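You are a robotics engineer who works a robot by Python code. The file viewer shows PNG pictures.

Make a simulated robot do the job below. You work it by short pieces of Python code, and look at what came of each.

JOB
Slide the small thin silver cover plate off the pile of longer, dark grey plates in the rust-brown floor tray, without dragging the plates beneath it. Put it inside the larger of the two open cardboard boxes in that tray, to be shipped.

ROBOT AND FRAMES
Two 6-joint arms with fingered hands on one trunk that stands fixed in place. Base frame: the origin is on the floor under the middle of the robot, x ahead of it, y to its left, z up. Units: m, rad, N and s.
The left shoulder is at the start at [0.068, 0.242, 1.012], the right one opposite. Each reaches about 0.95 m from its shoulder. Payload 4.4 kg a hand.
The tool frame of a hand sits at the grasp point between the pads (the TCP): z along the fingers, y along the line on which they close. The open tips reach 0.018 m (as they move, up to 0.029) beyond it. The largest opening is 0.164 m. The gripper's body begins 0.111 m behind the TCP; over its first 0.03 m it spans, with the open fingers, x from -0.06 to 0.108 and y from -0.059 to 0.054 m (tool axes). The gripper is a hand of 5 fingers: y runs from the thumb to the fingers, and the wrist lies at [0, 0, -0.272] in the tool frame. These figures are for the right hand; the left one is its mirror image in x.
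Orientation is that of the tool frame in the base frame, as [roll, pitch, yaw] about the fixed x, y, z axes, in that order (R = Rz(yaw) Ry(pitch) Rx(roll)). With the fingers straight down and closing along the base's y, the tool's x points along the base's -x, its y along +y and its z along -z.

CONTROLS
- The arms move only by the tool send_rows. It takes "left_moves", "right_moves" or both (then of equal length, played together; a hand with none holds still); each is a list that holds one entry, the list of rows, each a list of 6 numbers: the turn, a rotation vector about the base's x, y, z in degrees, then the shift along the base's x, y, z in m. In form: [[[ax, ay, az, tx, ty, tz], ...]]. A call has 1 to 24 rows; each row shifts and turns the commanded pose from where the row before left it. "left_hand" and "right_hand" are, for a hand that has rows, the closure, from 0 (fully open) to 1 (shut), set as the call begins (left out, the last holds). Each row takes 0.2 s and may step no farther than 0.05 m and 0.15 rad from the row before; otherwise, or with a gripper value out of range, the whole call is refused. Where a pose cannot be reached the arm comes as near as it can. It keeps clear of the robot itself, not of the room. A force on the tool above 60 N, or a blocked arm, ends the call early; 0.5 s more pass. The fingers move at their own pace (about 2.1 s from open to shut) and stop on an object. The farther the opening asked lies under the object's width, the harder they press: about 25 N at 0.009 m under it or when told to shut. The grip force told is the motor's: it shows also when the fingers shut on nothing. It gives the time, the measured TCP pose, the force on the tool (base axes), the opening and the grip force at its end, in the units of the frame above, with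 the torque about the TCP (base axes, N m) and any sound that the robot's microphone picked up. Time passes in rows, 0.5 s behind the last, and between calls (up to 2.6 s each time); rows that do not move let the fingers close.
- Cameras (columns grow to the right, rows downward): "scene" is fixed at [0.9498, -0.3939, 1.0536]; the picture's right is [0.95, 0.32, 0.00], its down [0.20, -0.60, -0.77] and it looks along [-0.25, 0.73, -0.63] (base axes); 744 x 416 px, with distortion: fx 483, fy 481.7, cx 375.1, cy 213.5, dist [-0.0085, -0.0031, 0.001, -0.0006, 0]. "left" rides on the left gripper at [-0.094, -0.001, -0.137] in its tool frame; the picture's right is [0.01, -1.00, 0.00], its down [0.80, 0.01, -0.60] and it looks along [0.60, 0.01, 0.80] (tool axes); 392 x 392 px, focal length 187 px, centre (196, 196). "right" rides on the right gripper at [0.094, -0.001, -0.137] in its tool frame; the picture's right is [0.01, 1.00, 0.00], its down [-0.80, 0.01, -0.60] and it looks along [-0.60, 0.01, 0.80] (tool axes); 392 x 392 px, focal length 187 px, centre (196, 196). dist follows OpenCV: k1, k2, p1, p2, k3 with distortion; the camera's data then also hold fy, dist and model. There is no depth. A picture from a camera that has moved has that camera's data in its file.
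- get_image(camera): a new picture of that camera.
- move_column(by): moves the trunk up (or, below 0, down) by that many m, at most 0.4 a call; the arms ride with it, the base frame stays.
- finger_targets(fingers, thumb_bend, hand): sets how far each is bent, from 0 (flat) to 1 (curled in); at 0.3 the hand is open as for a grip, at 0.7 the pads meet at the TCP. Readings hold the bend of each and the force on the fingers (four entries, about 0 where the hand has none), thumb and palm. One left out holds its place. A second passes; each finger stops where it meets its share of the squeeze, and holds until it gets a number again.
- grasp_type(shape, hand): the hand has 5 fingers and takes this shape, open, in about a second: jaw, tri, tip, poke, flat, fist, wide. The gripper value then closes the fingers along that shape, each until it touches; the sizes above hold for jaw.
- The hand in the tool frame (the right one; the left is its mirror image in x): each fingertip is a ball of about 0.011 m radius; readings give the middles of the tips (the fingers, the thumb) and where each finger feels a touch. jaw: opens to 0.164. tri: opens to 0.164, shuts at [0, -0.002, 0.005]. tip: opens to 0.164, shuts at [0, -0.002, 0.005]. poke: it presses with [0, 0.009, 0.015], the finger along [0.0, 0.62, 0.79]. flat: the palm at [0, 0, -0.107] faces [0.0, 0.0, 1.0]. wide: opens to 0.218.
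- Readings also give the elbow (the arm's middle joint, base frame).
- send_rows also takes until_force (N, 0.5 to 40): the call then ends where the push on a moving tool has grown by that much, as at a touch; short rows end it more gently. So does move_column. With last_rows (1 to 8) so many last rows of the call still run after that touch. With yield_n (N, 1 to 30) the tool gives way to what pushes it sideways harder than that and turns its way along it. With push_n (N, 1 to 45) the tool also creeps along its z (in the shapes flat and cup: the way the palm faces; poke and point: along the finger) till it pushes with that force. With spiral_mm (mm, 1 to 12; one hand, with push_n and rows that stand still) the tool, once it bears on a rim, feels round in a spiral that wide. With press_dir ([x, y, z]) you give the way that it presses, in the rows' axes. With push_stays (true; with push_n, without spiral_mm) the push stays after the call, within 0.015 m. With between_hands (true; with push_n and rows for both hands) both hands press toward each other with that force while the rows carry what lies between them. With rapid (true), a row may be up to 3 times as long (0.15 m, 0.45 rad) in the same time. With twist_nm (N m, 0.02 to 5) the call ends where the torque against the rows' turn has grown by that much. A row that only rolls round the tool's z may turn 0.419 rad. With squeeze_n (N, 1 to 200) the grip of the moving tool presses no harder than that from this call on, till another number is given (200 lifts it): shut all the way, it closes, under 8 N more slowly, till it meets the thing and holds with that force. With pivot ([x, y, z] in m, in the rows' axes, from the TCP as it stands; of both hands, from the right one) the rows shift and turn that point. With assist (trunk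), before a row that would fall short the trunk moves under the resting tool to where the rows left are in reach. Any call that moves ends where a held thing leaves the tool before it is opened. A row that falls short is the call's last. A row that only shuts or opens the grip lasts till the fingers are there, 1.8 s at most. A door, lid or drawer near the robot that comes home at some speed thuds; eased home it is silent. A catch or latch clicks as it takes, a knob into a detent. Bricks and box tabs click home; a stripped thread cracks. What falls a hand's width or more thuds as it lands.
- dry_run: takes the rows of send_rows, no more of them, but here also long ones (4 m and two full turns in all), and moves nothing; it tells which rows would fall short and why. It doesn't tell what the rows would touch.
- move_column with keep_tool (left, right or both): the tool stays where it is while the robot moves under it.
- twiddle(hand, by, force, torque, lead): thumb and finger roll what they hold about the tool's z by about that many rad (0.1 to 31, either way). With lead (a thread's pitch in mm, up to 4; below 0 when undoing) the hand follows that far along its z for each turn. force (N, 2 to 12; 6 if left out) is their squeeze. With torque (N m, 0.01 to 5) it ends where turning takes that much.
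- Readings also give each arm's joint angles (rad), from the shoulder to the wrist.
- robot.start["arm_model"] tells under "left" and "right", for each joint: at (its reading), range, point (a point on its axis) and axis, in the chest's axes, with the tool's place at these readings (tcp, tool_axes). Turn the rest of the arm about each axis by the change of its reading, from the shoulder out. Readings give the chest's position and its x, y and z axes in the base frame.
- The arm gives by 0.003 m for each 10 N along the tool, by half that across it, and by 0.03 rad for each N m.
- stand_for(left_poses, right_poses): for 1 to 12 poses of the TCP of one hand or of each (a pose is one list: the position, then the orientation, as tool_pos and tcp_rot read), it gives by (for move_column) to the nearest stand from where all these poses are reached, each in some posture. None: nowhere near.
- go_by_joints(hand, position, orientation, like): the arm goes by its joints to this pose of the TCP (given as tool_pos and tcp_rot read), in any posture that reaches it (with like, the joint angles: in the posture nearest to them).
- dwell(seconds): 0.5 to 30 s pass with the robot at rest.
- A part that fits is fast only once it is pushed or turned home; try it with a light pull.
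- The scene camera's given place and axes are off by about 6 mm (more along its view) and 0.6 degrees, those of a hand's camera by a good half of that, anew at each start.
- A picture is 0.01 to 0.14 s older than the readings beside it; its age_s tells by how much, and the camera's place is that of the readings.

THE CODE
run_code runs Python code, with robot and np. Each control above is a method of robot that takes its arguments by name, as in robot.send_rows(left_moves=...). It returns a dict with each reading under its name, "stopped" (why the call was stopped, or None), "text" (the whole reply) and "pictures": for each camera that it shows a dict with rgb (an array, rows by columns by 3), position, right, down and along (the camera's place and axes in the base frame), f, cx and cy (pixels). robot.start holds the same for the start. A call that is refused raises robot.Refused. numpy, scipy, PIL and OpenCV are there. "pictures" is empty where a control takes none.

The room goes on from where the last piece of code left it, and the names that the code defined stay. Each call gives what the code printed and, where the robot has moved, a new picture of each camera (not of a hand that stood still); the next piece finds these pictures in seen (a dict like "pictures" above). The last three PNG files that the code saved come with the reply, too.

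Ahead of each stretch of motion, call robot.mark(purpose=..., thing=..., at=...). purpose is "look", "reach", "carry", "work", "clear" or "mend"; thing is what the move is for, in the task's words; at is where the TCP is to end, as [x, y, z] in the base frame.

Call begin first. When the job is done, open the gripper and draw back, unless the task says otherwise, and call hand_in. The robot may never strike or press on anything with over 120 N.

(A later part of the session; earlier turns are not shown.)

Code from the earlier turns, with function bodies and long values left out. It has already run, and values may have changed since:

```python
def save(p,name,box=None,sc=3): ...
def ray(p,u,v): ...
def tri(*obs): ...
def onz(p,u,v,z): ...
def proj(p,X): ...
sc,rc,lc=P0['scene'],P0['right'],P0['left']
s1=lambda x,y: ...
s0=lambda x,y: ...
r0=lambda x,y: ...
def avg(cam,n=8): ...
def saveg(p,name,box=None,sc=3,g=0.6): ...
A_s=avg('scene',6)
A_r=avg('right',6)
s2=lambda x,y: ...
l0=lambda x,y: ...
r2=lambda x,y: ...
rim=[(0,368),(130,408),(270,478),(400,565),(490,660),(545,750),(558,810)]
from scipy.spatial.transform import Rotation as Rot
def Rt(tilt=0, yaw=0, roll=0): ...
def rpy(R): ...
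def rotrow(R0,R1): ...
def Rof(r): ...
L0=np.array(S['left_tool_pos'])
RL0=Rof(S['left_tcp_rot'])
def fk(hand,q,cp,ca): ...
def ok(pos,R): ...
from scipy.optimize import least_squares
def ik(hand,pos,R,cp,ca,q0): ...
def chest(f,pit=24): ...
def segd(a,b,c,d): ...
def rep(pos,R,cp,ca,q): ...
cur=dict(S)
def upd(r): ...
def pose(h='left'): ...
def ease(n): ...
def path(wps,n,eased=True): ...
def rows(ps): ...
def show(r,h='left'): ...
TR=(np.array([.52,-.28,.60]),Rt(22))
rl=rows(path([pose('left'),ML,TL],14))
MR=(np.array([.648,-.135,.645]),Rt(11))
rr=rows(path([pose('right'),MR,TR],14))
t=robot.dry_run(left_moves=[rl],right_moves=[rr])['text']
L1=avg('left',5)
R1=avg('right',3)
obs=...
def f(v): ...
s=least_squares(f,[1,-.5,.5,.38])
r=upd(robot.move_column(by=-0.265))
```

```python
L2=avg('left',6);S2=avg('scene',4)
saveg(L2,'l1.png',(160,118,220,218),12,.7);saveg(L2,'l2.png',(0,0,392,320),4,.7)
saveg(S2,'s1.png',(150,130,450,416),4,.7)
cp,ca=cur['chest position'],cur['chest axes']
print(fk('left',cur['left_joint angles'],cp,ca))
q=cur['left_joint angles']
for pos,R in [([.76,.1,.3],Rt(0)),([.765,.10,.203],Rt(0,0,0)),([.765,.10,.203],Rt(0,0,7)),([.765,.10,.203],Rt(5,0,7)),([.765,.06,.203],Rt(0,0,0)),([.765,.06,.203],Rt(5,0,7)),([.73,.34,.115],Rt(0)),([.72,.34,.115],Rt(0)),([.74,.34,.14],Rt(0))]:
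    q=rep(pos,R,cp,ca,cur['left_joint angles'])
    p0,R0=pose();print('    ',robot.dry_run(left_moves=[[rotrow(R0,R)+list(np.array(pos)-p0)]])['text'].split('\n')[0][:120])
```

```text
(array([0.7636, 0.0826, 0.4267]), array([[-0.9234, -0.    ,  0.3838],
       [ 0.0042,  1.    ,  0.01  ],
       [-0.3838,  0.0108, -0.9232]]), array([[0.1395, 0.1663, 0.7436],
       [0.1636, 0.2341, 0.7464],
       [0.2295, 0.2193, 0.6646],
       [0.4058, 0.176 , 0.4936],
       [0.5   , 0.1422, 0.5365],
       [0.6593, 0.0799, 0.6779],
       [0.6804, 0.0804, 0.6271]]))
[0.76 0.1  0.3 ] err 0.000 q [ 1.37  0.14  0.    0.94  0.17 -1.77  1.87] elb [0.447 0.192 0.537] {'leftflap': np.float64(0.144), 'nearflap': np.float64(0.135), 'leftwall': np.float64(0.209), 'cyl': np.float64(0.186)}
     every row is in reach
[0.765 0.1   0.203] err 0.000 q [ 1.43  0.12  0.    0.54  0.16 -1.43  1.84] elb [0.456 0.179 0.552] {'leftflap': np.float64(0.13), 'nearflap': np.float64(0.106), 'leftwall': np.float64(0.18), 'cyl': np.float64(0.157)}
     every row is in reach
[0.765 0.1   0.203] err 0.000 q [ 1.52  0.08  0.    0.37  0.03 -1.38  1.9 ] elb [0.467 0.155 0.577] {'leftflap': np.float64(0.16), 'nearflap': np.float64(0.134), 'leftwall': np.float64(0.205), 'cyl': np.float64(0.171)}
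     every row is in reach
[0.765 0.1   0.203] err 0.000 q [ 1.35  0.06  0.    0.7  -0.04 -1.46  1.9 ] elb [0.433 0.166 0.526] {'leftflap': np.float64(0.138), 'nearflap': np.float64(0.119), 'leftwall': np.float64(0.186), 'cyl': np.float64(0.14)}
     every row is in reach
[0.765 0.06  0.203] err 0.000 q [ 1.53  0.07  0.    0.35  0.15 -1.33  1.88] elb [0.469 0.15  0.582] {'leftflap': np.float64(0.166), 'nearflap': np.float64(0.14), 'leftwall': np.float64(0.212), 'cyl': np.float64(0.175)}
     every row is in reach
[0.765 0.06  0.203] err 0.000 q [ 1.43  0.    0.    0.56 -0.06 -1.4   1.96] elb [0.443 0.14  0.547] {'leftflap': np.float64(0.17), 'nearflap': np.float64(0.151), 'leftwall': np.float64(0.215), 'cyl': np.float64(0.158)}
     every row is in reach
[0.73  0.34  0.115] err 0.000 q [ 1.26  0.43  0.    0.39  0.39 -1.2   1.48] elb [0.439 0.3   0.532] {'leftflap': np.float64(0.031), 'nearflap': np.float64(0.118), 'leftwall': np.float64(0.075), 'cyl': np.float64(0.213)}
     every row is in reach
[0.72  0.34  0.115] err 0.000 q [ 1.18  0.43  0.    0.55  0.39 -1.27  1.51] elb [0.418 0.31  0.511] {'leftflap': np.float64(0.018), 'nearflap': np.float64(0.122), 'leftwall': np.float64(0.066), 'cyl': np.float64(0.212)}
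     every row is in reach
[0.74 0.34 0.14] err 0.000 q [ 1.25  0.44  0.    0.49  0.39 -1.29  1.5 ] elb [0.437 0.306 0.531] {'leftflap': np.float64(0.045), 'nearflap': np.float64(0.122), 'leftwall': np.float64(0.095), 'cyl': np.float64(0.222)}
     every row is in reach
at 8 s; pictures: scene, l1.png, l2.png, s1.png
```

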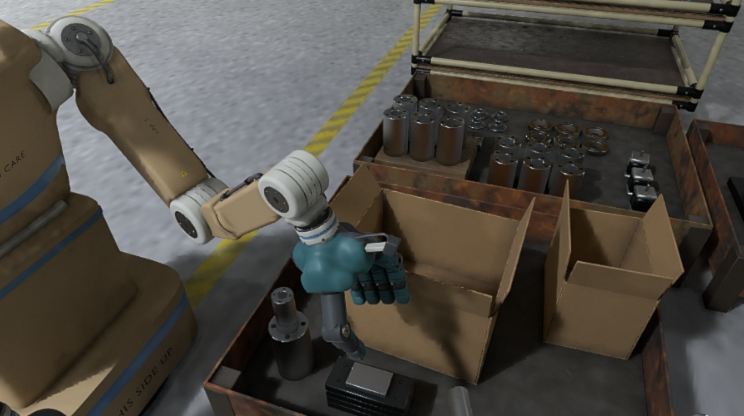

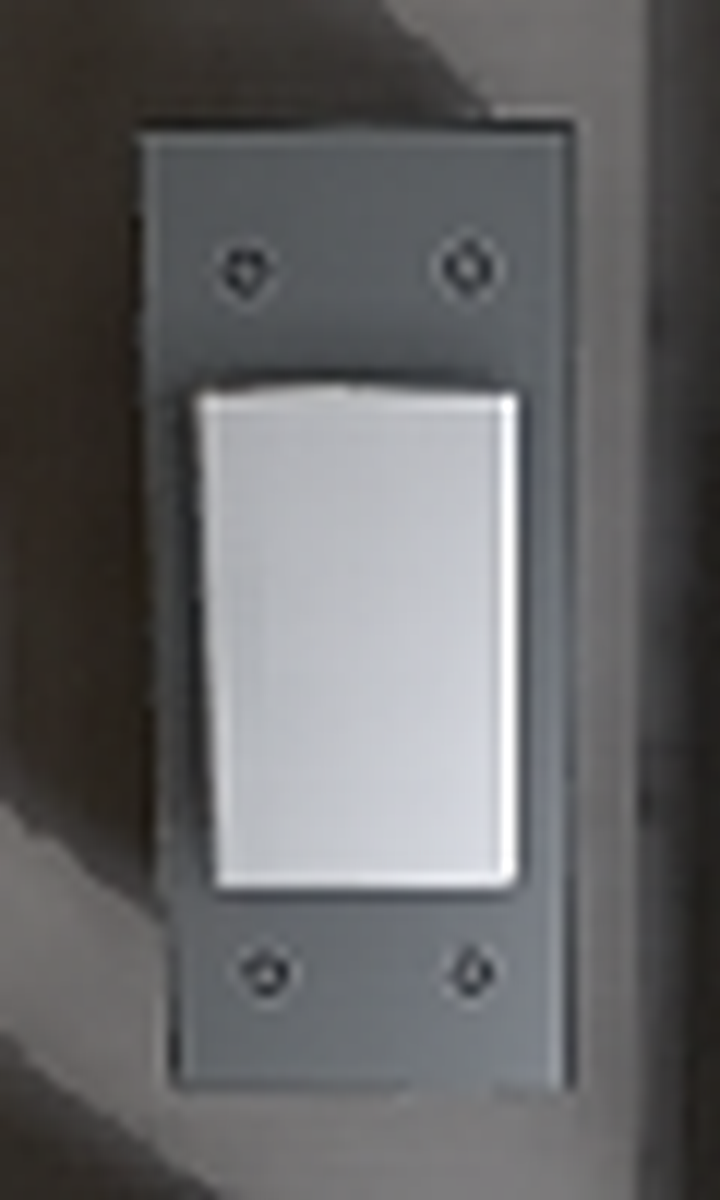

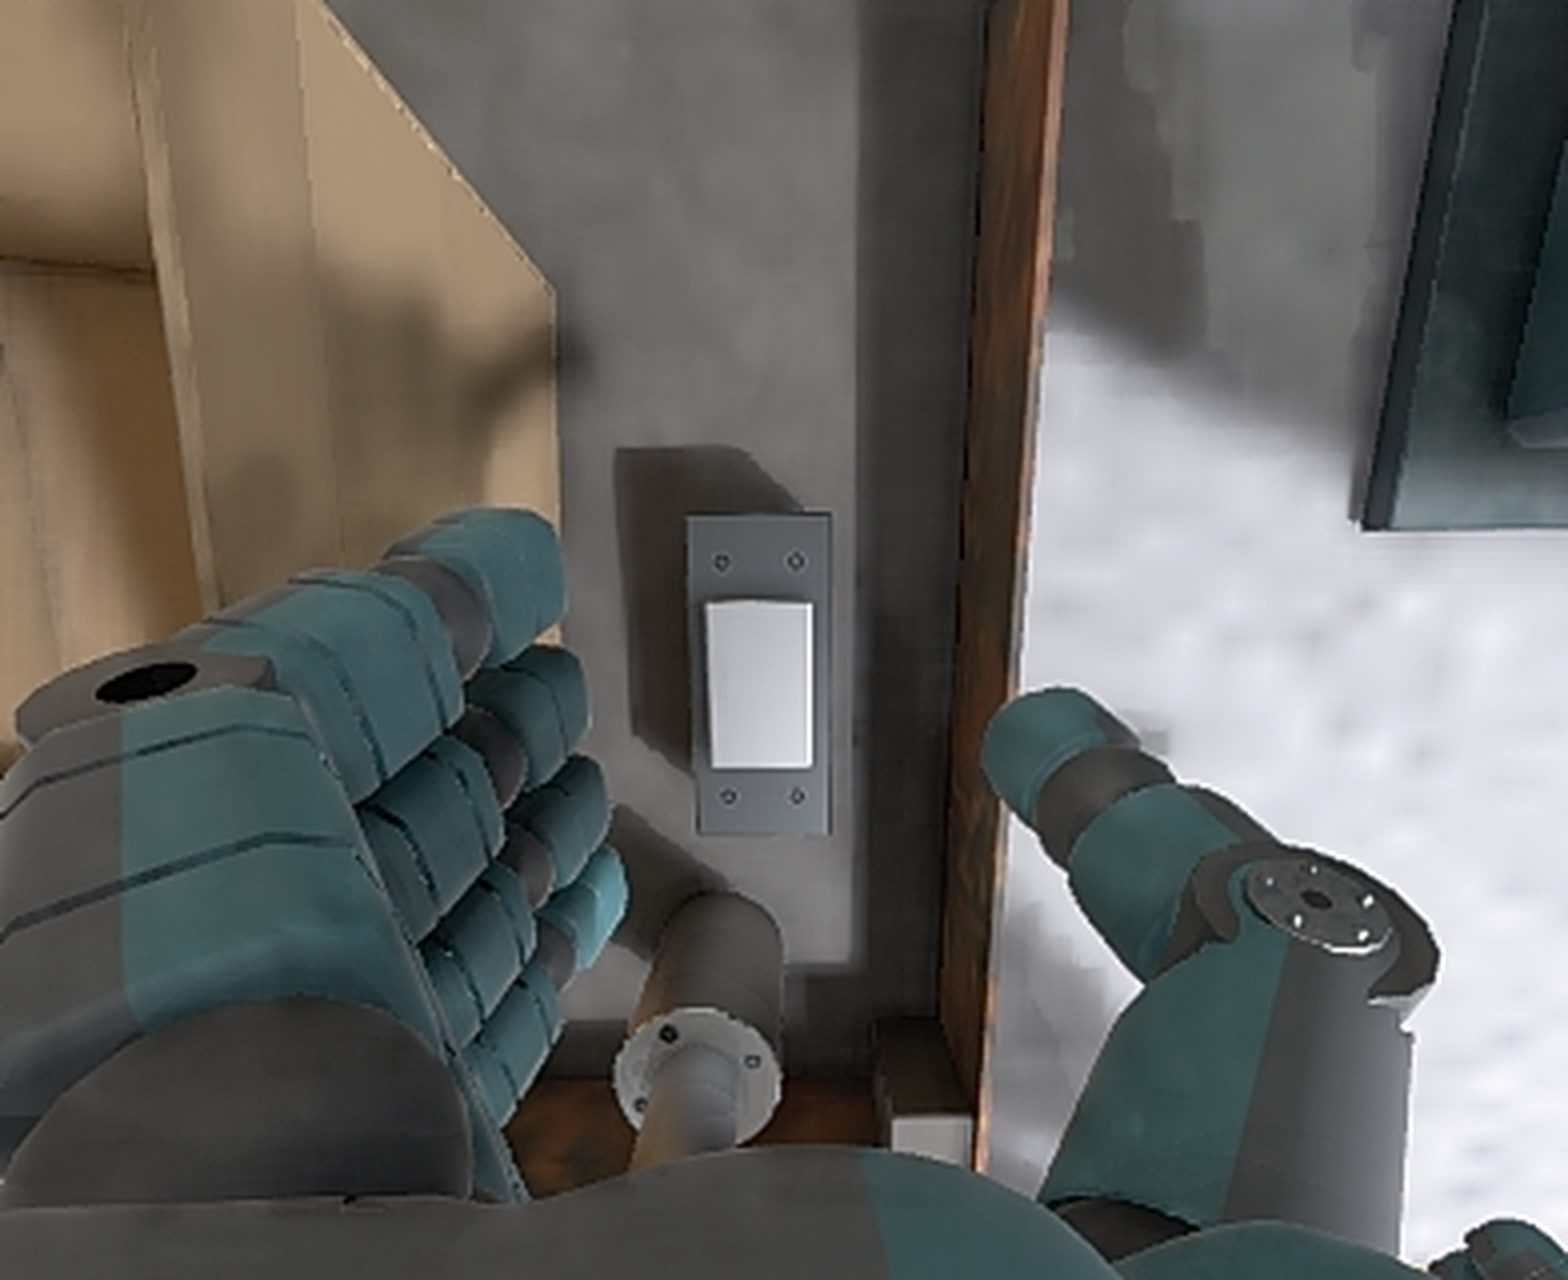

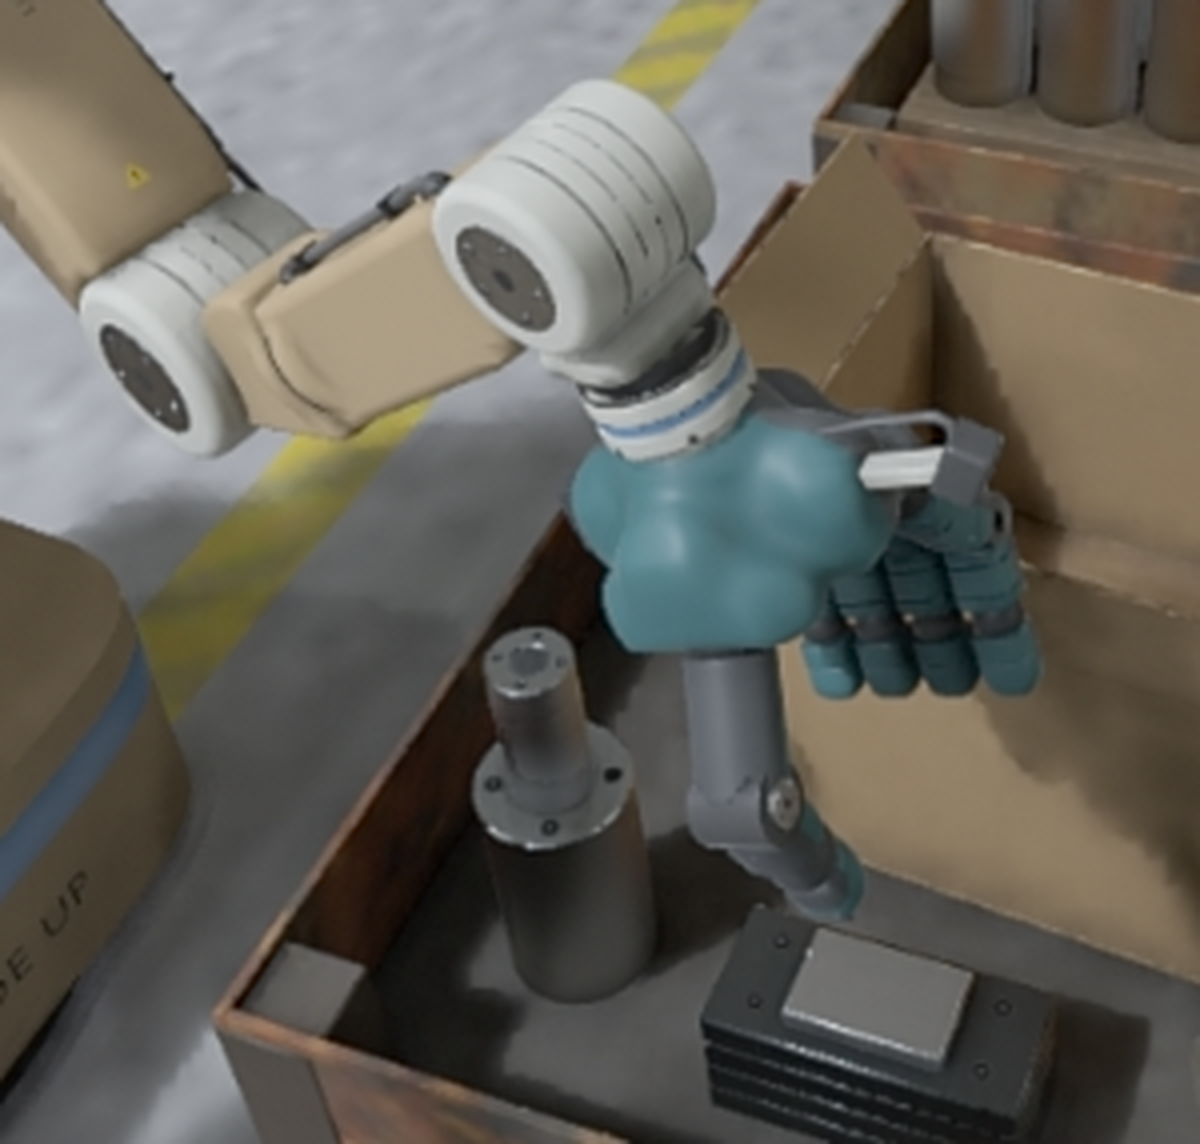

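```python
# pixel coords below are continuous (corner-origin) coordinates
S1=lambda x,y:('scene',A_s,315+x/12,345+y/12)
RR1=lambda x,y:('right',A_r,230+x/14,90+y/14)
LL1=lambda x,y:('left',L1,x/4,y/4)
LL2=lambda x,y:('left',L2,160+x/12,118+y/12)
LL2b=lambda x,y:('left',L2,x/4,y/4)
w=lambda n,t:(n,)+t
OBS={
'h1':[S1(284,424),RR1(388,301),LL1(792,712),LL2(471,973)],
'h2':[S1(364,244),RR1(552,301),LL1(748,712),LL2(266,974)],
'h3':[S1(1030,442),RR1(437,820),LL1(745,569),LL2(246,271)],
'h4':[S1(964,633),RR1(289,814),LL1(790,569),LL2(468,267)],
'pnl':[S1(364,463),RR1(346,390),LL1(801,692),LL2(517,888)],
'pfl':[S1(478,201),RR1(582,401),LL1(738,692),LL2(216,888)],
'pfr':[S1(944,337),RR1(502,771),LL1(736,592),LL2(194,390)],
'pnr':[S1(848,602),RR1(274,769),LL1(801,592),LL2(519,389)],
'dnl':[S1(122,474),RR1(322,182),LL1(810,736),LL2(570,1088)],
'dfl':[S1(294,130),RR1(658,188),LL1(730,736),LL2(174,1088)],
'dfr':[S1(1198,402),RR1(485,912),LL1(725,543),LL2(139,128)],
'dnr':[S1(1072,775),RR1(208,905),LL1(810,543),LL2(572,126)],
'cyl':[w('scene',s0(565,591)),w('left',l0(1458,262)),w('right',r2(953,176)),LL1(723,922)],
'tray':[w('scene',s0(411,768)),w('left',l0(1468,432)),LL1(906,968)],
'box nl top':[w('scene',s2(145,462)),w('left',l0(1280,148)),w('right',r2(1066,264))],
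'box fl top':[w('scene',s2(368,155)),w('left',l0(665,102))],
'lflap far':[w('scene',s2(296,52)),w('left',l0(655,233))],
'lflap near':[w('scene',s2(66,340)),w('left',l0(1298,277))],
'nflap l':[w('scene',s2(122,385)),w('left',l0(1452,125)),w('right',r2(1119,282))],
'nflap r':[w('scene',s2(806,585)),LL1(570,278)],
'box nr bot':[w('scene',s1(1120,390)),w('right',r0(356,865)),LL1(643,402),LL2b(554,290)],
'box fr top':[w('scene',s2(915,285)),LL1(58,286)],
'box fl bot in':[w('scene',s2(372,418))],
'base':[w('right',r2(432,405)),LL1(1177,546),LL2b(1364,531),('right',R1,735/4,90+73/4)],
}
OBS.pop('box fl bot in')
def adj(p,d):
    M=np.array([p['right'],p['down'],p['along']]).T
    M2=M@Rot.from_rotvec(d[3:]).as_matrix();q=dict(p)
    q['position']=np.array(p['position'])+M@d[:3];q['right'],q['down'],q['along']=M2.T
    return q
def BA(OBS,verbose=True):
    names=list(OBS);X0=np.array([tri(*[o[1:] for o in OBS[n]])[0] for n in names])
    cams=['scene','left','right'];sg={'scene':[.006,.006,.009,.0105,.0105,.0105],'left':[.0035]*3+[.006]*3,'right':[.0035]*3+[.006]*3}
    def f(v):
        D=dict(zip(cams,v[:18].reshape(3,6)));X=v[18:].reshape(-1,3);res=[D[c]/np.array(sg[c]) for c in cams]
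        for n,x in zip(names,X):
            for c,p,u,vv in OBS[n]: res.append((proj(adj(p,D[c]),x)-[u,vv])/(.35 if n[0] in'hp' else .7))
        return np.concatenate(res)
    s=least_squares(f,np.r_[np.zeros(18),X0.ravel()],loss='soft_l1',x_scale='jac')
    D=dict(zip(cams,s.x[:18].reshape(3,6)));X=dict(zip(names,s.x[18:].reshape(-1,3)))
    sd=np.sqrt(np.diag(np.linalg.inv(s.jac.T@s.jac)))[18:].reshape(-1,3)
    if verbose:
        print(D)
        for n,e in zip(names,sd): print(n,X[n],e.round(4),np.round([np.linalg.norm(proj(adj(p,D[c]),X[n])-[u,vv]) for c,p,u,vv in OBS[n]],1))
    return D,X
D,X=BA(OBS)
```

```text
{'scene': array([-0.001 , -0.0023,  0.0018,  0.0017, -0.0065,  0.0032]), 'left': array([-0.0002, -0.0052,  0.0024, -0.0007,  0.0024, -0.002 ]), 'right': array([-0.0007,  0.    , -0.0003,  0.002 , -0.0031,  0.0008])}
h1 [0.7037 0.0808 0.2042] [0.0038 0.003  0.005 ] [0.2 0.3 0.3 0.2]
h2 [0.7036 0.1164 0.2038] [0.0038 0.0031 0.0051] [0.2 0.3 0.5 0.1]
h3 [0.8198 0.1169 0.2037] [0.0039 0.0031 0.005 ] [0.1 0.1 0.4 0.2]
h4 [0.8197 0.0814 0.2035] [0.0039 0.003  0.0049] [0.2 0.4 0.2 0.3]
pnl [0.7208 0.0734 0.2125] [0.0038 0.003  0.0049] [0.1 0.2 0.2 0. ]
pfl [0.7215 0.1236 0.2145] [0.0038 0.0031 0.005 ] [0.1 0.1 0.5 0.1]
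pfr [0.8022 0.1244 0.2145] [0.0039 0.0031 0.005 ] [0.2 0.3 0.2 0.3]
pnr [0.8021 0.0732 0.2165] [0.0039 0.003  0.0048] [0.3 0.4 0.2 0.4]
dnl [0.682  0.0641 0.2029] [0.0039 0.0031 0.0055] [0.2 0.3 0.3 0.3]
dfl [0.6828 0.1335 0.2025] [0.0039 0.0033 0.0058] [0.3 0.2 0.3 0.2]
dfr [0.8422 0.1333 0.2024] [0.0041 0.0033 0.0058] [0.6 0.3 0.4 0.4]
dnr [0.8416 0.0651 0.202 ] [0.004  0.0031 0.0053] [0.3 0.4 0.4 0.2]
cyl [0.5774 0.1302 0.3541] [0.0035 0.003  0.004 ] [0.5 1.  0.7 0.5]
tray [ 0.4737 -0.0216  0.2286] [0.0038 0.0032 0.005 ] [0.5 0.8 0.2]
box nl top [0.6244 0.2339 0.3473] [0.0036 0.0033 0.0041] [1.8 0.4 0.9]
box fl top [0.6441 0.5261 0.3462] [0.0038 0.0033 0.0051] [0. 0.]
lflap far [0.5961 0.5276 0.4112] [0.0039 0.0033 0.005 ] [0.5 0.3]
lflap near [0.5777 0.2434 0.4126] [0.0037 0.0032 0.0039] [0.7 0.5]
nflap l [0.626  0.2102 0.4264] [0.0034 0.0031 0.0035] [0.4 0.4 0.4]
nflap r [0.9523 0.1869 0.4274] [0.0039 0.0036 0.0046] [0.1 0.1]
box nr bot [0.9621 0.2098 0.123 ] [0.0044 0.0039 0.0069] [0.1 1.  0.4 0.3]
box fr top [0.9781 0.5025 0.3493] [0.0043 0.0079 0.0079] [0. 0.]
base [ 0.8442 -0.3278  0.004 ] [0.0042 0.0043 0.0066] [1.1 0.4 0.2 0.7]
at 8 s; pictures: none, as the robot has not moved
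```

```python
edges={'leftflap':(X['lflap near'],X['lflap far']),'nearflap':(X['nflap l'],X['nflap r']),'leftwall':(X['box nl top'],X['box fl top']),'cyl':([.577,.130,.1],[.577,.130,.354])}
off=pose()[0]-fk('left',cur['left_joint angles'],cp,ca)[0];print(off)
cpc=np.array(cp)+off
def chk(pos,R):
    rep(pos,R,cpc,ca,cur['left_joint angles'])
    p0,R0=pose();print('    ',robot.dry_run(left_moves=[[rotrow(R0,R)+list(np.array(pos)-p0)]])['text'].split('\n')[0][:120])
for pos,R in [([.775,.095,.275],Rt(27,0,3)),([.778,.099,.223],Rt(27,0,3)),([.852,.099,.214],Rt(27,0,3)),([.885,.099,.214],Rt(27,0,3)),([.9,.099,.214],Rt(27,0,3)),([.9,.099,.214],Rt(29,0,3)),([.74,.34,.14],Rt(0)),([.75,.34,.14],Rt(0)),([.795,.34,.14],Rt(10)),([.835,.34,.14],Rt(20)),([.855,.34,.14],Rt(27))]: chk(pos,R)
```

```text
[ 0.0038  0.0032 -0.0103]
[0.775 0.095 0.275] err 0.000 q [ 1.02 -0.02  0.    1.42 -0.2  -1.47  1.83] elb [0.348 0.176 0.437] {'leftflap': np.float64(0.145), 'nearflap': np.float64(0.132), 'leftwall': np.float64(0.193), 'cyl': np.float64(0.127)}
     every row is in reach
[0.778 0.099 0.223] err 0.000 q [ 1.   -0.02  0.    1.29 -0.2  -1.33  1.85] elb [0.342 0.18  0.432] {'leftflap': np.float64(0.132), 'nearflap': np.float64(0.113), 'leftwall': np.float64(0.167), 'cyl': np.float64(0.094)}
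     every row is in reach
[0.852 0.099 0.214] err 0.000 q [ 1.25  0.06  0.    0.85 -0.11 -1.13  1.91] elb [0.417 0.182 0.49 ] {'leftflap': np.float64(0.114), 'nearflap': np.float64(0.093), 'leftwall': np.float64(0.155), 'cyl': np.float64(0.104)}
     every row is in reach
[0.885 0.099 0.214] err 0.000 q [ 1.42  0.09  0.    0.53 -0.07 -0.98  1.93] elb [0.456 0.173 0.539] {'leftflap': np.float64(0.126), 'nearflap': np.float64(0.098), 'leftwall': np.float64(0.17), 'cyl': np.float64(0.132)}
     every row is in reach
[0.9   0.099 0.214] err 0.002 q [ 1.6   0.1   0.    0.18 -0.04 -0.79  1.94] elb [0.485 0.158 0.594] {'leftflap': np.float64(0.155), 'nearflap': np.float64(0.113), 'leftwall': np.float64(0.194), 'cyl': np.float64(0.164)}
     left hand would fall short: row 1 (row 1: the arm is stretched; short by 0.013 m and 0.0 rad; no clear posture reaches t
[0.9   0.099 0.214] err 0.000 q [ 1.5   0.1   0.    0.36 -0.08 -0.85  1.95] elb [0.47  0.166 0.562] {'leftflap': np.float64(0.136), 'nearflap': np.float64(0.104), 'leftwall': np.float64(0.178), 'cyl': np.float64(0.144)}
     left hand would fall short: row 1 (row 1: the arm is stretched; short by 0.007 m and 0.0 rad; another posture of the arm
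[0.74 0.34 0.14] err 0.000 q [ 1.2   0.45  0.    0.62  0.39 -1.36  1.53] elb [0.427 0.316 0.508] {'leftflap': np.float64(0.033), 'nearflap': np.float64(0.126), 'leftwall': np.float64(0.086), 'cyl': np.float64(0.224)}
     every row is in reach
[0.75 0.34 0.14] err 0.000 q [ 1.27  0.44  0.    0.49  0.39 -1.3   1.5 ] elb [0.444 0.308 0.525] {'leftflap': np.float64(0.044), 'nearflap': np.float64(0.123), 'leftwall': np.float64(0.094), 'cyl': np.float64(0.224)}
     every row is in reach
[0.795 0.34  0.14 ] err 0.000 q [ 1.26  0.44  0.    0.49  0.4  -1.12  1.5 ] elb [0.443 0.308 0.524] {'leftflap': np.float64(0.04), 'nearflap': np.float64(0.123), 'leftwall': np.float64(0.09), 'cyl': np.float64(0.223)}
     every row is in reach
[0.835 0.34  0.14 ] err 0.000 q [ 1.25  0.43  0.    0.47  0.42 -0.92  1.48] elb [0.441 0.307 0.521] {'leftflap': np.float64(0.032), 'nearflap': np.float64(0.121), 'leftwall': np.float64(0.08), 'cyl': np.float64(0.219)}
     every row is in reach
[0.855 0.34  0.14 ] err 0.000 q [ 1.22  0.43  0.    0.5   0.43 -0.79  1.48] elb [0.431 0.309 0.51 ] {'leftflap': np.float64(0.017), 'nearflap': np.float64(0.123), 'leftwall': np.float64(0.065), 'cyl': np.float64(0.214)}
     every row is in reach
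at 8 s; pictures: scene
```

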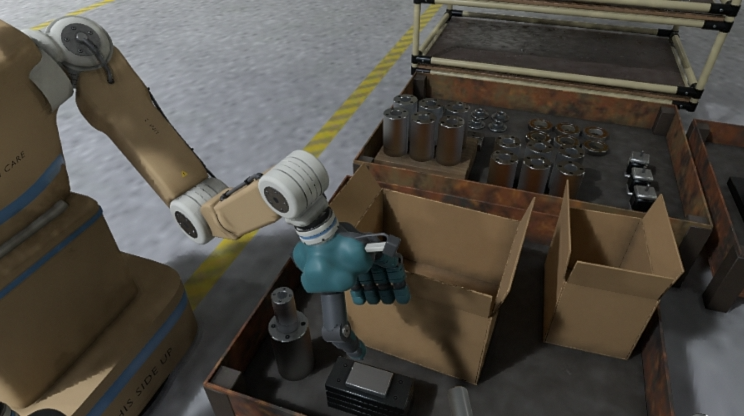

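```python
RG=Rt(25,0,3)
robot.mark(purpose='reach',thing='silver cover plate',at=[.775,.097,.275])
rl=rows(path([pose(),(np.array([.775,.097,.275]),RG)],6))
r=upd(robot.send_rows(left_moves=[rl]));show(r)
L3=r['pictures']['left']
r=upd(robot.grasp_type(shape='tip',hand='left'));show(r);print(r['text'])
```

```text
stopped None
  t 10.3
  left_tool_pos [0.7759, 0.097, 0.2727]
  left_tcp_rot [3.09, 0.433, 3.121]
  left_wrist_force [-0.3, -0.4, -0.5]
  left_wrist_torque [-0.03, 0.02, -0.03]
  left_finger_gap 0.0884
  left_grasp_force 0.0
  left_shape jaw
  left_bend [0.48, 0.49]
  left_finger forces [0.0, 0.0, 0.1, 0.1, 0.0, 0.1]
  left_fingertips [[-0.043, 0.0563, 0.0066], [-0.0142, 0.0557, 0.0073], [0.0138, 0.0555, 0.0073], [0.0427, 0.056, 0.0069], [0.0005, -0.0569, 0.0029]]
  left_joint angles [1.045, -0.003, 0.0, 1.391, -0.166, -1.494, 1.836]
  left_elbow [0.354, 0.1805, 0.4474]
  left joints allow a turn about the tool's z of [4.712, -1.047]
  trunk travel left (down, up) [-0.001, 0.741]
  chest position [0.1286, -0.001, 0.7482]
  chest axes [[0.8784, 0.0008, -0.478], [0.0, 1.0, 0.0016], [0.478, -0.0014, 0.8783]]
Traceback (most recent call last):
  File "code17", line 6, in <module>
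    L3=r['pictures']['left']
       ~~~~~~~~~~~~~^^^^^^^^
KeyError: 'left'
at 10 s; pictures: scene, left
```

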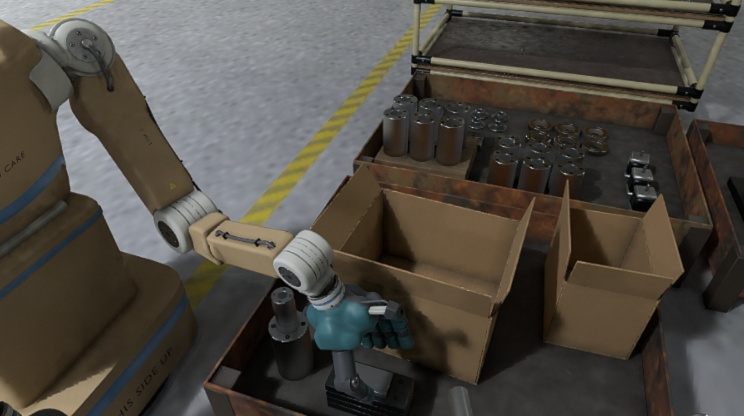

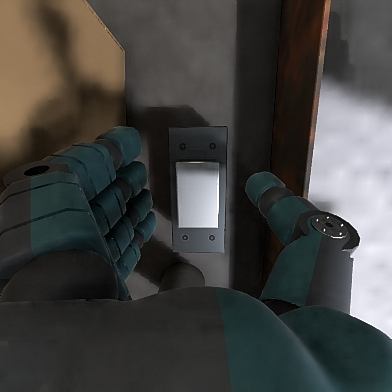

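```python
L3=avg('left',6)
saveg(L3,'l1.png',(158,118,238,263),8,.7)
r=upd(robot.grasp_type(shape='tip',hand='left'));print(r['text'])
```

```text
t: 11.2
left_tool_pos: [0.7761, 0.0971, 0.2728]
left_tcp_rot: [3.09, 0.433, 3.121]
left_wrist_force: [-1.2, -0.5, -0.1]
left_wrist_torque: [0.03, -0.03, -0.03]
left_finger_gap: 0.1609
left_grasp_force: 0.0
left_shape: tip
left_bend: [0.32, 0.31]
left_finger forces: [0.0, 0.1, 0.0, 0.1, 0.1, 0.1]
left_fingertips: [[-0.0432, 0.088, 0.0081], [-0.014, 0.0888, 0.008], [0.0139, 0.09, 0.0074], [0.0433, 0.0891, 0.0078], [-0.0001, -0.0934, 0.0038]]
left_joint angles: [1.045, -0.003, 0.0, 1.391, -0.166, -1.494, 1.838]
left_elbow: [0.354, 0.1805, 0.4474]
right_tool_pos: [0.5181, -0.2786, 0.3363]
right_tcp_rot: [-3.139, 0.386, -3.14]
right_wrist_force: [-0.2, 0.5, 0.4]
right_wrist_torque: [0.01, -0.01, 0.01]
right_finger_gap: 0.1643
right_grasp_force: 0.1
right_shape: jaw
right_bend: [0.3, 0.3]
right_finger forces: [0.0, 0.0, 0.0, 0.0, 0.1, 0.1]
right_fingertips: [[0.0424, 0.0934, 0.0069], [0.0142, 0.0929, 0.0062], [-0.0146, 0.0925, 0.0075], [-0.0424, 0.0927, 0.0076], [0.0006, -0.0963, 0.0048]]
right_joint angles: [0.389, 0.562, 0.0, 2.41, 0.428, -1.829, -1.082]
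right_elbow: [0.1615, -0.4206, 0.431]
trunk travel left (down, up): [-0.001, 0.741]
chest position: [0.1286, -0.001, 0.7482]
chest axes: [[0.8783, 0.0008, -0.478], [0.0, 1.0, 0.0016], [0.478, -0.0014, 0.8783]]
at 11 s; pictures: scene, left, l1.png
```

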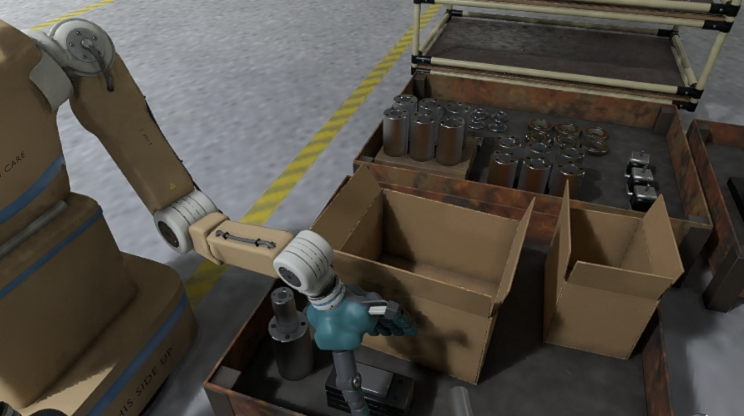

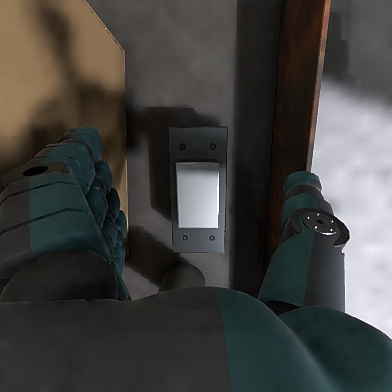

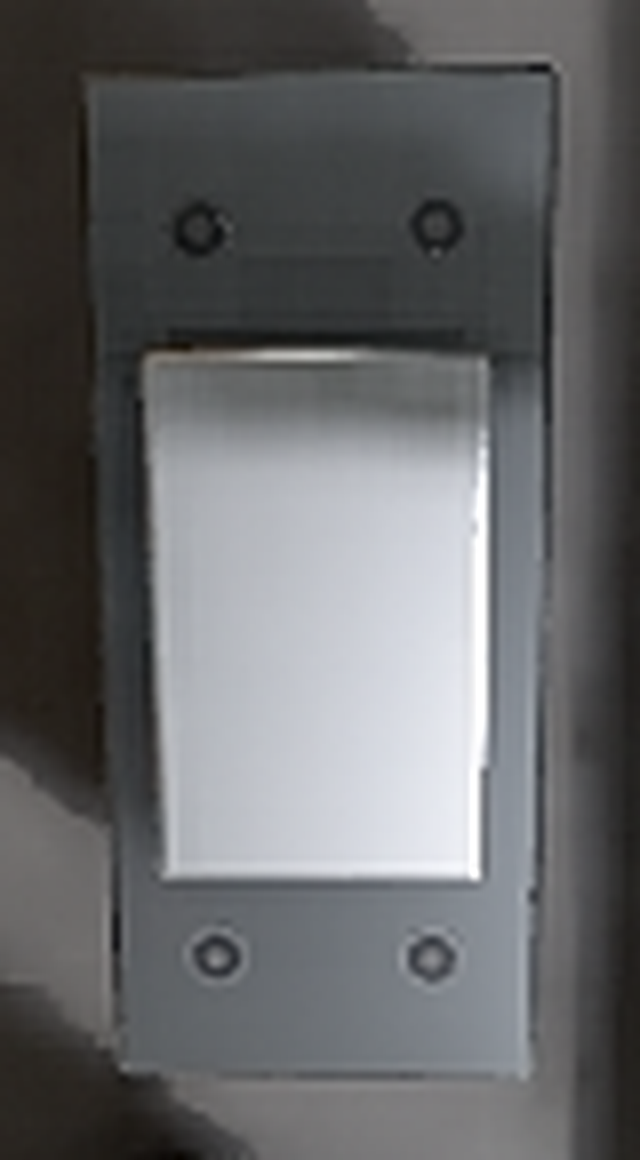

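```python
LL3=lambda x,y:('left',L3,158+x/8,118+y/8)
for n,(x,y) in {'h1':(431,958),'h2':(217,957),'h3':(200,229),'h4':(437,226),'pnl':(481,880),'pfl':(164,880),'pfr':(141,353),'pnr':(491,353),'dnl':(532,1075),'dfl':(119,1075),'dfr':(86,75),'dnr':(554,70)}.items(): OBS[n].append(LL3(x,y))
D,X=BA(OBS)
robot.mark(purpose='reach',thing='silver cover plate',at=[.778,.099,.257])
rl=rows(path([pose(),(np.array([.778,.099,.257]),RG)],4))
r=upd(robot.send_rows(left_moves=[rl],left_hand=0.54));show(r)
```

```text
{'scene': array([-0.0012, -0.0017,  0.0019,  0.0045, -0.007 ,  0.0036]), 'left': array([ 0.0005, -0.0042,  0.0015, -0.0016, -0.0008, -0.0031]), 'right': array([-0.0002, -0.0002, -0.0015,  0.0017, -0.0021,  0.0017])}
h1 [0.7028 0.0818 0.2063] [0.0035 0.0029 0.0036] [0.2 0.3 0.3 0.2 0.1]
h2 [0.7026 0.1171 0.2067] [0.0035 0.0029 0.0036] [0.1 0.2 0.7 0.2 0.1]
h3 [0.8186 0.1176 0.2062] [0.0035 0.0029 0.0037] [0.1 0.1 0.6 0.3 0. ]
h4 [0.8187 0.0824 0.2058] [0.0035 0.0029 0.0035] [0.3 0.4 0.2 0.3 0.1]
pnl [0.7197 0.0745 0.2145] [0.0035 0.0029 0.0035] [0.1 0.1 0.1 0.3 0.1]
pfl [0.7205 0.1239 0.2178] [0.0035 0.0029 0.0036] [0.  0.1 0.8 0.3 0.1]
pfr [0.801  0.1252 0.2169] [0.0035 0.0029 0.0038] [0.2 0.3 0.4 0.4 0.1]
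pnr [0.8008 0.0746 0.2179] [0.0035 0.0029 0.0035] [0.3 0.5 0.2 0.4 0.4]
dnl [0.6812 0.0649 0.2049] [0.0036 0.0029 0.0039] [0.4 0.2 0.5 0.3 0.2]
dfl [0.6817 0.1339 0.2069] [0.0037 0.003  0.0043] [0.6 0.3 0.4 0.5 0.5]
dfr [0.8409 0.1342 0.2047] [0.0036 0.003  0.0046] [0.6 0.4 0.5 0.5 0.1]
dnr [0.8405 0.0658 0.2047] [0.0036 0.0029 0.0039] [0.2 0.4 0.5 0.3 0.1]
cyl [0.5763 0.1314 0.3552] [0.0033 0.003  0.0035] [0.5 1.  0.5 0.4]
tray [ 0.4723 -0.0199  0.2294] [0.0036 0.0031 0.0043] [0.5 0.6 0.2]
box nl top [0.6235 0.235  0.3486] [0.0033 0.0033 0.0037] [1.9 0.4 1. ]
box fl top [0.6433 0.5266 0.349 ] [0.0034 0.0033 0.0046] [0. 0.]
lflap far [0.5955 0.528  0.4141] [0.0035 0.0032 0.0045] [0.5 0.2]
lflap near [0.5768 0.2446 0.4142] [0.0034 0.0031 0.0034] [0.6 0.5]
nflap l [0.6251 0.2112 0.4277] [0.0032 0.003  0.003 ] [0.3 0.4 0.3]
nflap r [0.9512 0.1877 0.4287] [0.0034 0.0035 0.0042] [0.1 0.1]
box nr bot [0.9605 0.2106 0.1255] [0.0038 0.0036 0.0058] [0.1 1.  0.2 0.3]
box fr top [0.977  0.5041 0.351 ] [0.0038 0.0076 0.0075] [0.1 0.1]
base [ 0.843  -0.3259  0.0045] [0.004  0.0041 0.006 ] [1.1 0.3 0.2 0.7]
stopped None
  t 12.5
  left_tool_pos [0.7785, 0.0987, 0.2598]
  left_tcp_rot [3.087, 0.437, 3.116]
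  left_wrist_force [-0.6, -0.1, 0.2]
  left_wrist_torque [0.01, -0.02, 0.0]
  left_finger_gap 0.0925
  left_grasp_force 0.0
  left_shape tip
  left_bend [0.49, 0.46]
  left_finger forces [0.0, 0.0, 0.0, 0.0, 0.0, 0.0]
  left_fingertips [[-0.0431, 0.0544, 0.0066], [-0.0139, 0.0544, 0.0067], [0.0145, 0.0533, 0.0071], [0.0428, 0.0541, 0.0064], [0.0001, -0.0632, 0.0033]]
  left_joint angles [1.037, -0.005, 0.0, 1.356, -0.173, -1.447, 1.841]
  left_elbow [0.3529, 0.178, 0.4475]
  left joints allow a turn about the tool's z of [4.712, -1.047]
  trunk travel left (down, up) [-0.001, 0.741]
  chest position [0.1286, -0.001, 0.7482]
  chest axes [[0.8784, 0.0008, -0.478], [0.0, 1.0, 0.0016], [0.478, -0.0014, 0.8784]]
at 13 s; pictures: scene, left
```

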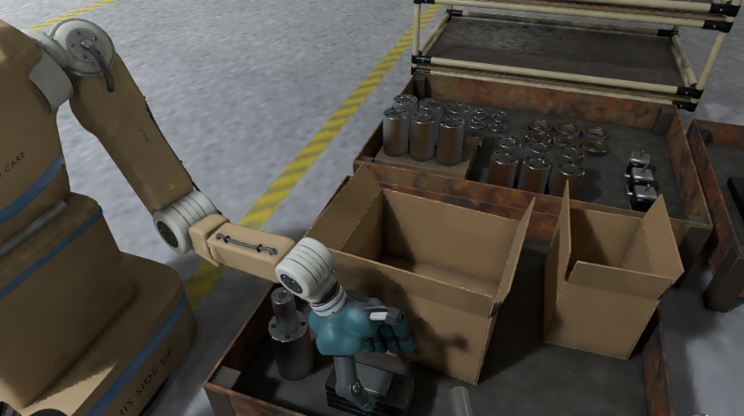

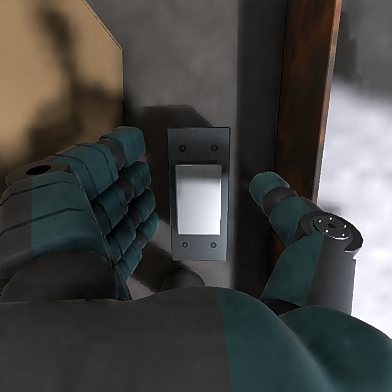

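```python
from scipy.ndimage import map_coordinates
sa=adj(A_s,D['scene']);ra=adj(A_r,D['right'])
def prof(p,y,zs,xs):
    g=np.asarray(p['rgb']).mean(2);out=[]
    for z in zs:
        uv=np.array([proj(p,[x,y(x),z]) for x in xs])-.5
        out.append(map_coordinates(g,[uv[:,1],uv[:,0]],order=3).mean())
    return np.array(out)
zs=np.arange(.228,.12,-.001);xs=np.linspace(.728,.793,60)
a=prof(sa,lambda x:.0745,zs,xs);b=prof(sa,lambda x:.0653,zs,xs);c=prof(ra,lambda x:.0745,zs,xs);d=prof(ra,lambda x:.0653,zs,xs)
for i,z in enumerate(zs):
    if z>.17: print('%.3f'%z,'plate plane %5.1f %5.1f | pile plane %5.1f %5.1f'%(a[i],c[i],b[i],d[i]))
L4=avg('left',6)
saveg(L4,'l1.png',(60,100,392,300),4,.7)
```

```text
0.228 plate plane  82.9  94.3 | pile plane  38.6  22.3
0.227 plate plane  81.9  96.9 | pile plane  38.8  22.4
0.226 plate plane  80.8  99.2 | pile plane  39.1  22.7
0.225 plate plane  80.8 101.1 | pile plane  38.3  23.1
0.224 plate plane  83.8 102.4 | pile plane  36.0  23.6
0.223 plate plane  91.7 102.9 | pile plane  32.6  24.2
0.222 plate plane 104.5 102.5 | pile plane  28.9  24.9
0.221 plate plane 119.5 101.2 | pile plane  25.8  25.6
0.220 plate plane 131.6  99.0 | pile plane  23.9  26.4
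0.219 plate plane 135.3  95.8 | pile plane  23.3  27.3
0.218 plate plane 128.0  91.9 | pile plane  23.7  28.2
0.217 plate plane 111.1  87.3 | pile plane  24.6  29.1
0.216 plate plane  89.4  82.1 | pile plane  25.5  30.2
0.215 plate plane  68.6  76.6 | pile plane  26.0  31.2
0.214 plate plane  52.7  70.9 | pile plane  26.1  32.3
0.213 plate plane  43.3  65.1 | pile plane  26.1  33.4
0.212 plate plane  39.2  59.3 | pile plane  26.7  34.4
0.211 plate plane  38.5  53.8 | pile plane  29.5  35.4
0.210 plate plane  38.9  48.6 | pile plane  35.8  36.1
0.209 plate plane  38.9  43.8 | pile plane  46.3  36.7
0.208 plate plane  37.5  39.5 | pile plane  59.8  36.9
0.207 plate plane  34.9  35.6 | pile plane  73.3  36.9
0.206 plate plane  31.4  32.3 | pile plane  82.5  36.4
0.205 plate plane  28.0  29.5 | pile plane  84.3  35.7
0.204 plate plane  25.2  27.2 | pile plane  77.8  34.5
0.203 plate plane  23.6  25.3 | pile plane  64.9  33.0
0.202 plate plane  23.2  23.8 | pile plane  49.2  31.3
0.201 plate plane  23.7  22.7 | pile plane  34.2  29.3
0.200 plate plane  24.6  21.9 | pile plane  22.1  27.3
0.199 plate plane  25.4  21.4 | pile plane  14.0  25.1
0.198 plate plane  25.9  21.1 | pile plane   9.3  23.0
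0.197 plate plane  26.0  21.0 | pile plane   7.3  21.0
0.196 plate plane  26.1  21.0 | pile plane   7.0  19.2
0.195 plate plane  26.8  21.2 | pile plane   7.4  17.7
0.194 plate plane  29.4  21.4 | pile plane   8.0  16.4
0.193 plate plane  35.0  21.6 | pile plane   8.2  15.4
0.192 plate plane  44.3  21.9 | pile plane   8.2  14.8
0.191 plate plane  56.5  22.3 | pile plane   8.1  14.4
0.190 plate plane  69.0  22.7 | pile plane   8.8  14.4
0.189 plate plane  78.1  23.3 | pile plane  10.8  14.5
0.188 plate plane  80.8  24.0 | pile plane  14.9  14.8
0.187 plate plane  75.8  24.8 | pile plane  20.8  15.3
0.186 plate plane  64.6  25.8 | pile plane  27.2  15.8
0.185 plate plane  50.0  27.1 | pile plane  32.5  16.4
0.184 plate plane  35.5  28.5 | pile plane  34.9  16.9
0.183 plate plane  23.5  30.1 | pile plane  33.7  17.5
0.182 plate plane  15.0  31.9 | pile plane  29.2  17.9
0.181 plate plane  10.0  33.8 | pile plane  23.0  18.2
0.180 plate plane   7.6  35.8 | pile plane  16.8  18.5
0.179 plate plane   6.9  37.8 | pile plane  11.8  18.6
0.178 plate plane   7.3  39.7 | pile plane   8.6  18.7
0.177 plate plane   7.8  41.3 | pile plane   7.2  18.7
0.176 plate plane   8.2  42.7 | pile plane   6.8  18.6
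0.175 plate plane   8.2  43.8 | pile plane   6.9  18.5
0.174 plate plane   8.1  44.5 | pile plane   7.1  18.4
0.173 plate plane   8.4  44.6 | pile plane   7.0  18.2
0.172 plate plane   9.7  44.3 | pile plane   6.7  18.1
0.171 plate plane  12.7  43.4 | pile plane   6.8  18.0
at 13 s; pictures: l1.png
```

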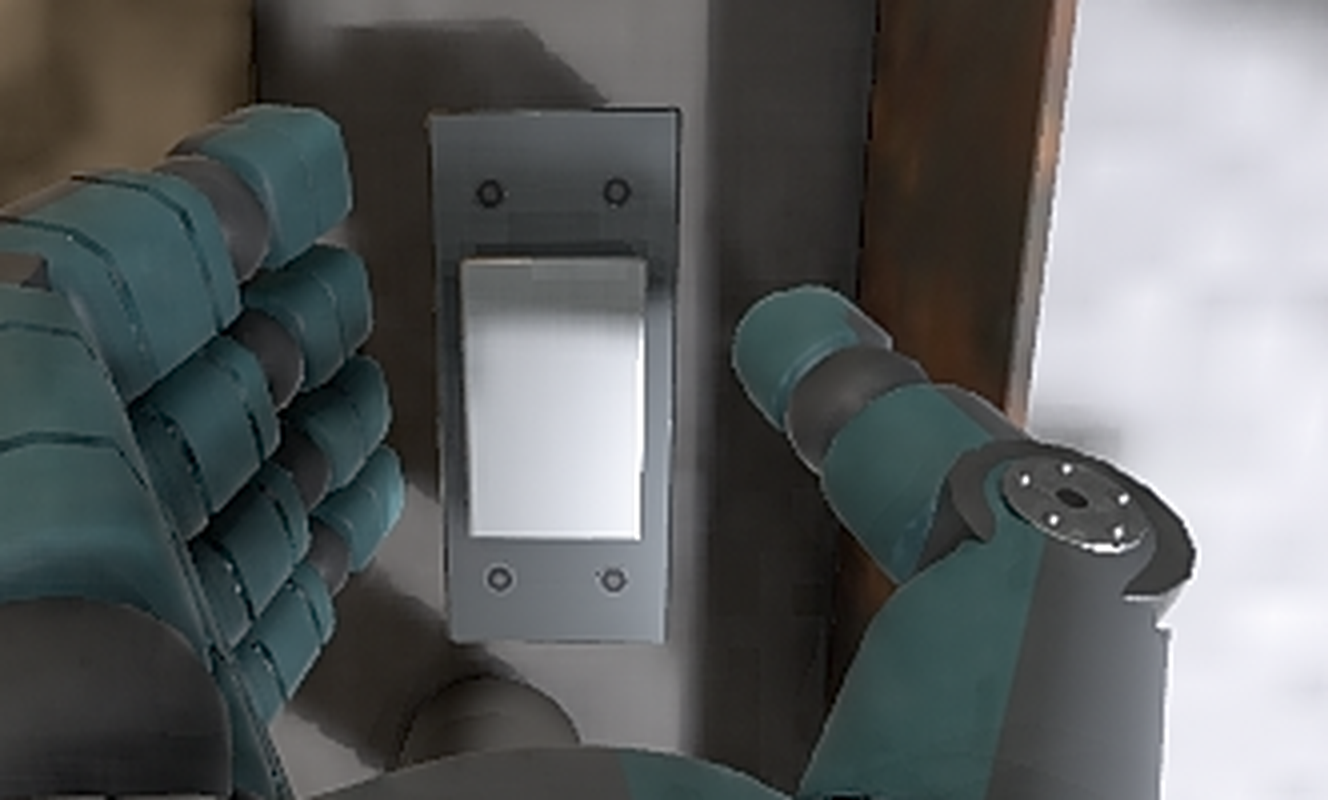

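```python
r=robot.get_image(camera='left');print(r['text'][:900]);upd(r)
p0,R0=pose()
la=adj(L4,D['left'])
def totool(Xb): return R0.T@(Xb-p0)
def onx(p,u,v,xt):
    o,d=ray(p,u,v);o=totool(o);d=R0.T@d;return o+d*(xt-o[0])/d[0]
g=lambda x,y:(60+x/4,100+y/4)
print('thumb knuckle',onx(la,*g(1073,498),-.016),'outer',onx(la,*g(1196,545),-.013),'dip',onx(la,*g(855,405),0))
for t in cur['left_fingertips']:
    uv=proj(la,p0+R0@np.array(t));print(t,(uv-[60,100])*4, 'r px4',4*187*.011/((p0+R0@np.array(t)-la['position'])@la['along']))
print('wall inner/outer top',[onz(la,*g(*q),.2294) for q in [(1056,0),(1076,0),(1008,420),(1026,420)]])
print('wall foot',[onz(la,*g(*q),.1255) for q in [(878,0),(830,700)]])
print('box foot',[onz(la,*g(*q),.1255) for q in [(255,0),(258,95)]])
```

```text
taken
thumb knuckle [-0.016  -0.0782 -0.0546] outer [-0.013  -0.0934 -0.061 ] dip [ 0.     -0.0637 -0.0123]
[-0.0431, 0.0544, 0.0066] [263.2985 170.1256] r px4 56.902257994153935
[-0.0139, 0.0544, 0.0067] [294.6108 300.9416] r px4 50.73335949546354
[0.0145, 0.0533, 0.0071] [324.0609 402.7697] r px4 45.834677865169375
[0.0428, 0.0541, 0.0064] [340.1129 489.3755] r px4 41.99580369591307
[0.0001, -0.0632, 0.0033] [829.702  361.8043] r px4 49.31939615224346
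wall inner/outer top [array([ 0.8596, -0.0169,  0.2294]), array([ 0.8595, -0.0213,  0.2294]), array([ 0.7605, -0.0178,  0.2294]), array([ 0.7605, -0.0222,  0.2294])]
wall foot [array([ 0.8882, -0.0131,  0.1255]), array([ 0.6086, -0.016 ,  0.1255])]
box foot [array([0.8931, 0.2142, 0.1255]), array([0.8597, 0.2159, 0.1255])]
at 13 s; pictures: none, as the robot has not moved
```

```python
def campose(p):
    # TCP pose from a left-camera picture
    M=np.array([p['right'],p['down'],p['along']]).T
    R=M@Mc.T;return np.array(p['position'])-R@tc,R
M0=np.array([lc['right'],lc['down'],lc['along']]).T;Mc=RL0.T@M0;tc=RL0.T@(np.array(lc['position'])-L0);print(tc)
for p in (L1,L2,L3,L4): print(campose(p)[0],rpy(campose(p)[1]))
for pos,R in [([.758,.0995,.24],Rt(0,0,3)),([.758,.0995,.223],Rt(0,0,3)),([.75,.072,.221],Rt(0,0,6)),([.74,.052,.221],Rt(0,0,6))]: chk(pos,R)
RG=Rt(0,0,3)
rl=rows(path([pose(),(np.array([.759,.0995,.240]),RG)],7))
t=robot.dry_run(left_moves=[rl])['text'];print(t)
if 'fall short' not in t:
    robot.mark(purpose='reach',thing='silver cover plate',at=[.759,.0995,.24])
    r=upd(robot.send_rows(left_moves=[rl],left_hand=0.625));show(r)
    L5=avg('left',6);print(campose(L5)[0]);saveg(L5,'l1.png',(96,100,296,300),6,.7)
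```

```text
[-0.0946 -0.0005 -0.1362]
[0.768  0.0832 0.6804] [np.float64(3.1379451681453534), np.float64(0.3792663246064334), np.float64(-3.141123604785714)]
[0.7671 0.0845 0.4176] [np.float64(3.132717581953272), np.float64(0.3858231767297087), np.float64(3.1413233445703868)]
[0.7752 0.0984 0.2747] [np.float64(3.090335038505892), np.float64(0.43151411174162835), np.float64(3.123633121124995)]
[0.7775 0.0987 0.2605] [np.float64(3.0851852047386377), np.float64(0.43763991028301596), np.float64(3.121226949516264)]
[0.758  0.0995 0.24  ] err 0.000 q [ 1.36  0.1   0.    0.82  0.08 -1.65  1.88] elb [0.445 0.181 0.521] {'leftflap': np.float64(0.128), 'nearflap': np.float64(0.109), 'leftwall': np.float64(0.183), 'cyl': np.float64(0.146)}
     every row is in reach
[0.758  0.0995 0.223 ] err 0.000 q [ 1.37  0.09  0.    0.76  0.08 -1.6   1.87] elb [0.445 0.179 0.522] {'leftflap': np.float64(0.126), 'nearflap': np.float64(0.104), 'leftwall': np.float64(0.178), 'cyl': np.float64(0.139)}
     every row is in reach
[0.75  0.072 0.221] err 0.000 q [ 1.4   0.03  0.    0.7  -0.01 -1.59  1.93] elb [0.444 0.154 0.528] {'leftflap': np.float64(0.152), 'nearflap': np.float64(0.132), 'leftwall': np.float64(0.2), 'cyl': np.float64(0.143)}
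     every row is in reach
[0.74  0.052 0.221] err 0.000 q [ 1.38 -0.01  0.    0.73 -0.03 -1.6   1.95] elb [0.437 0.143 0.524] {'leftflap': np.float64(0.165), 'nearflap': np.float64(0.146), 'leftwall': np.float64(0.21), 'cyl': np.float64(0.144)}
     every row is in reach
every row is in reach
left fingertips at the last pose, as now bent (base frame): [[0.801, 0.149, 0.234], [0.772, 0.149, 0.234], [0.744, 0.149, 0.234], [0.715, 0.149, 0.234], [0.758, 0.043, 0.232]]
stopped None
  t 14.9
  left_tool_pos [0.7592, 0.1, 0.2381]
  left_tcp_rot [3.083, 0.002, 3.137]
  left_wrist_force [0.2, 0.4, -0.9]
  left_wrist_torque [-0.01, -0.02, 0.01]
  left_finger_gap 0.0606
  left_grasp_force 0.2
  left_shape tip
  left_bend [0.55, 0.55]
  left_finger forces [0.1, 0.0, 0.0, 0.1, 0.0, 0.1]
  left_fingertips [[-0.0431, 0.0424, 0.0059], [-0.0138, 0.0415, 0.0063], [0.0144, 0.0422, 0.006], [0.0424, 0.0422, 0.0059], [0.0, -0.0446, 0.0031]]
  left_joint angles [1.36, 0.093, 0.0, 0.813, 0.068, -1.639, 1.871]
  left_elbow [0.4417, 0.183, 0.5278]
  left joints allow a turn about the tool's z of [4.887, -1.047]
  trunk travel left (down, up) [-0.001, 0.741]
  chest position [0.129, -0.001, 0.7481]
  chest axes [[0.8781, 0.0008, -0.4786], [0.0, 1.0, 0.0016], [0.4786, -0.0014, 0.8781]]
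[0.76   0.0991 0.2384]
at 15 s; pictures: scene, left, l1.png
```

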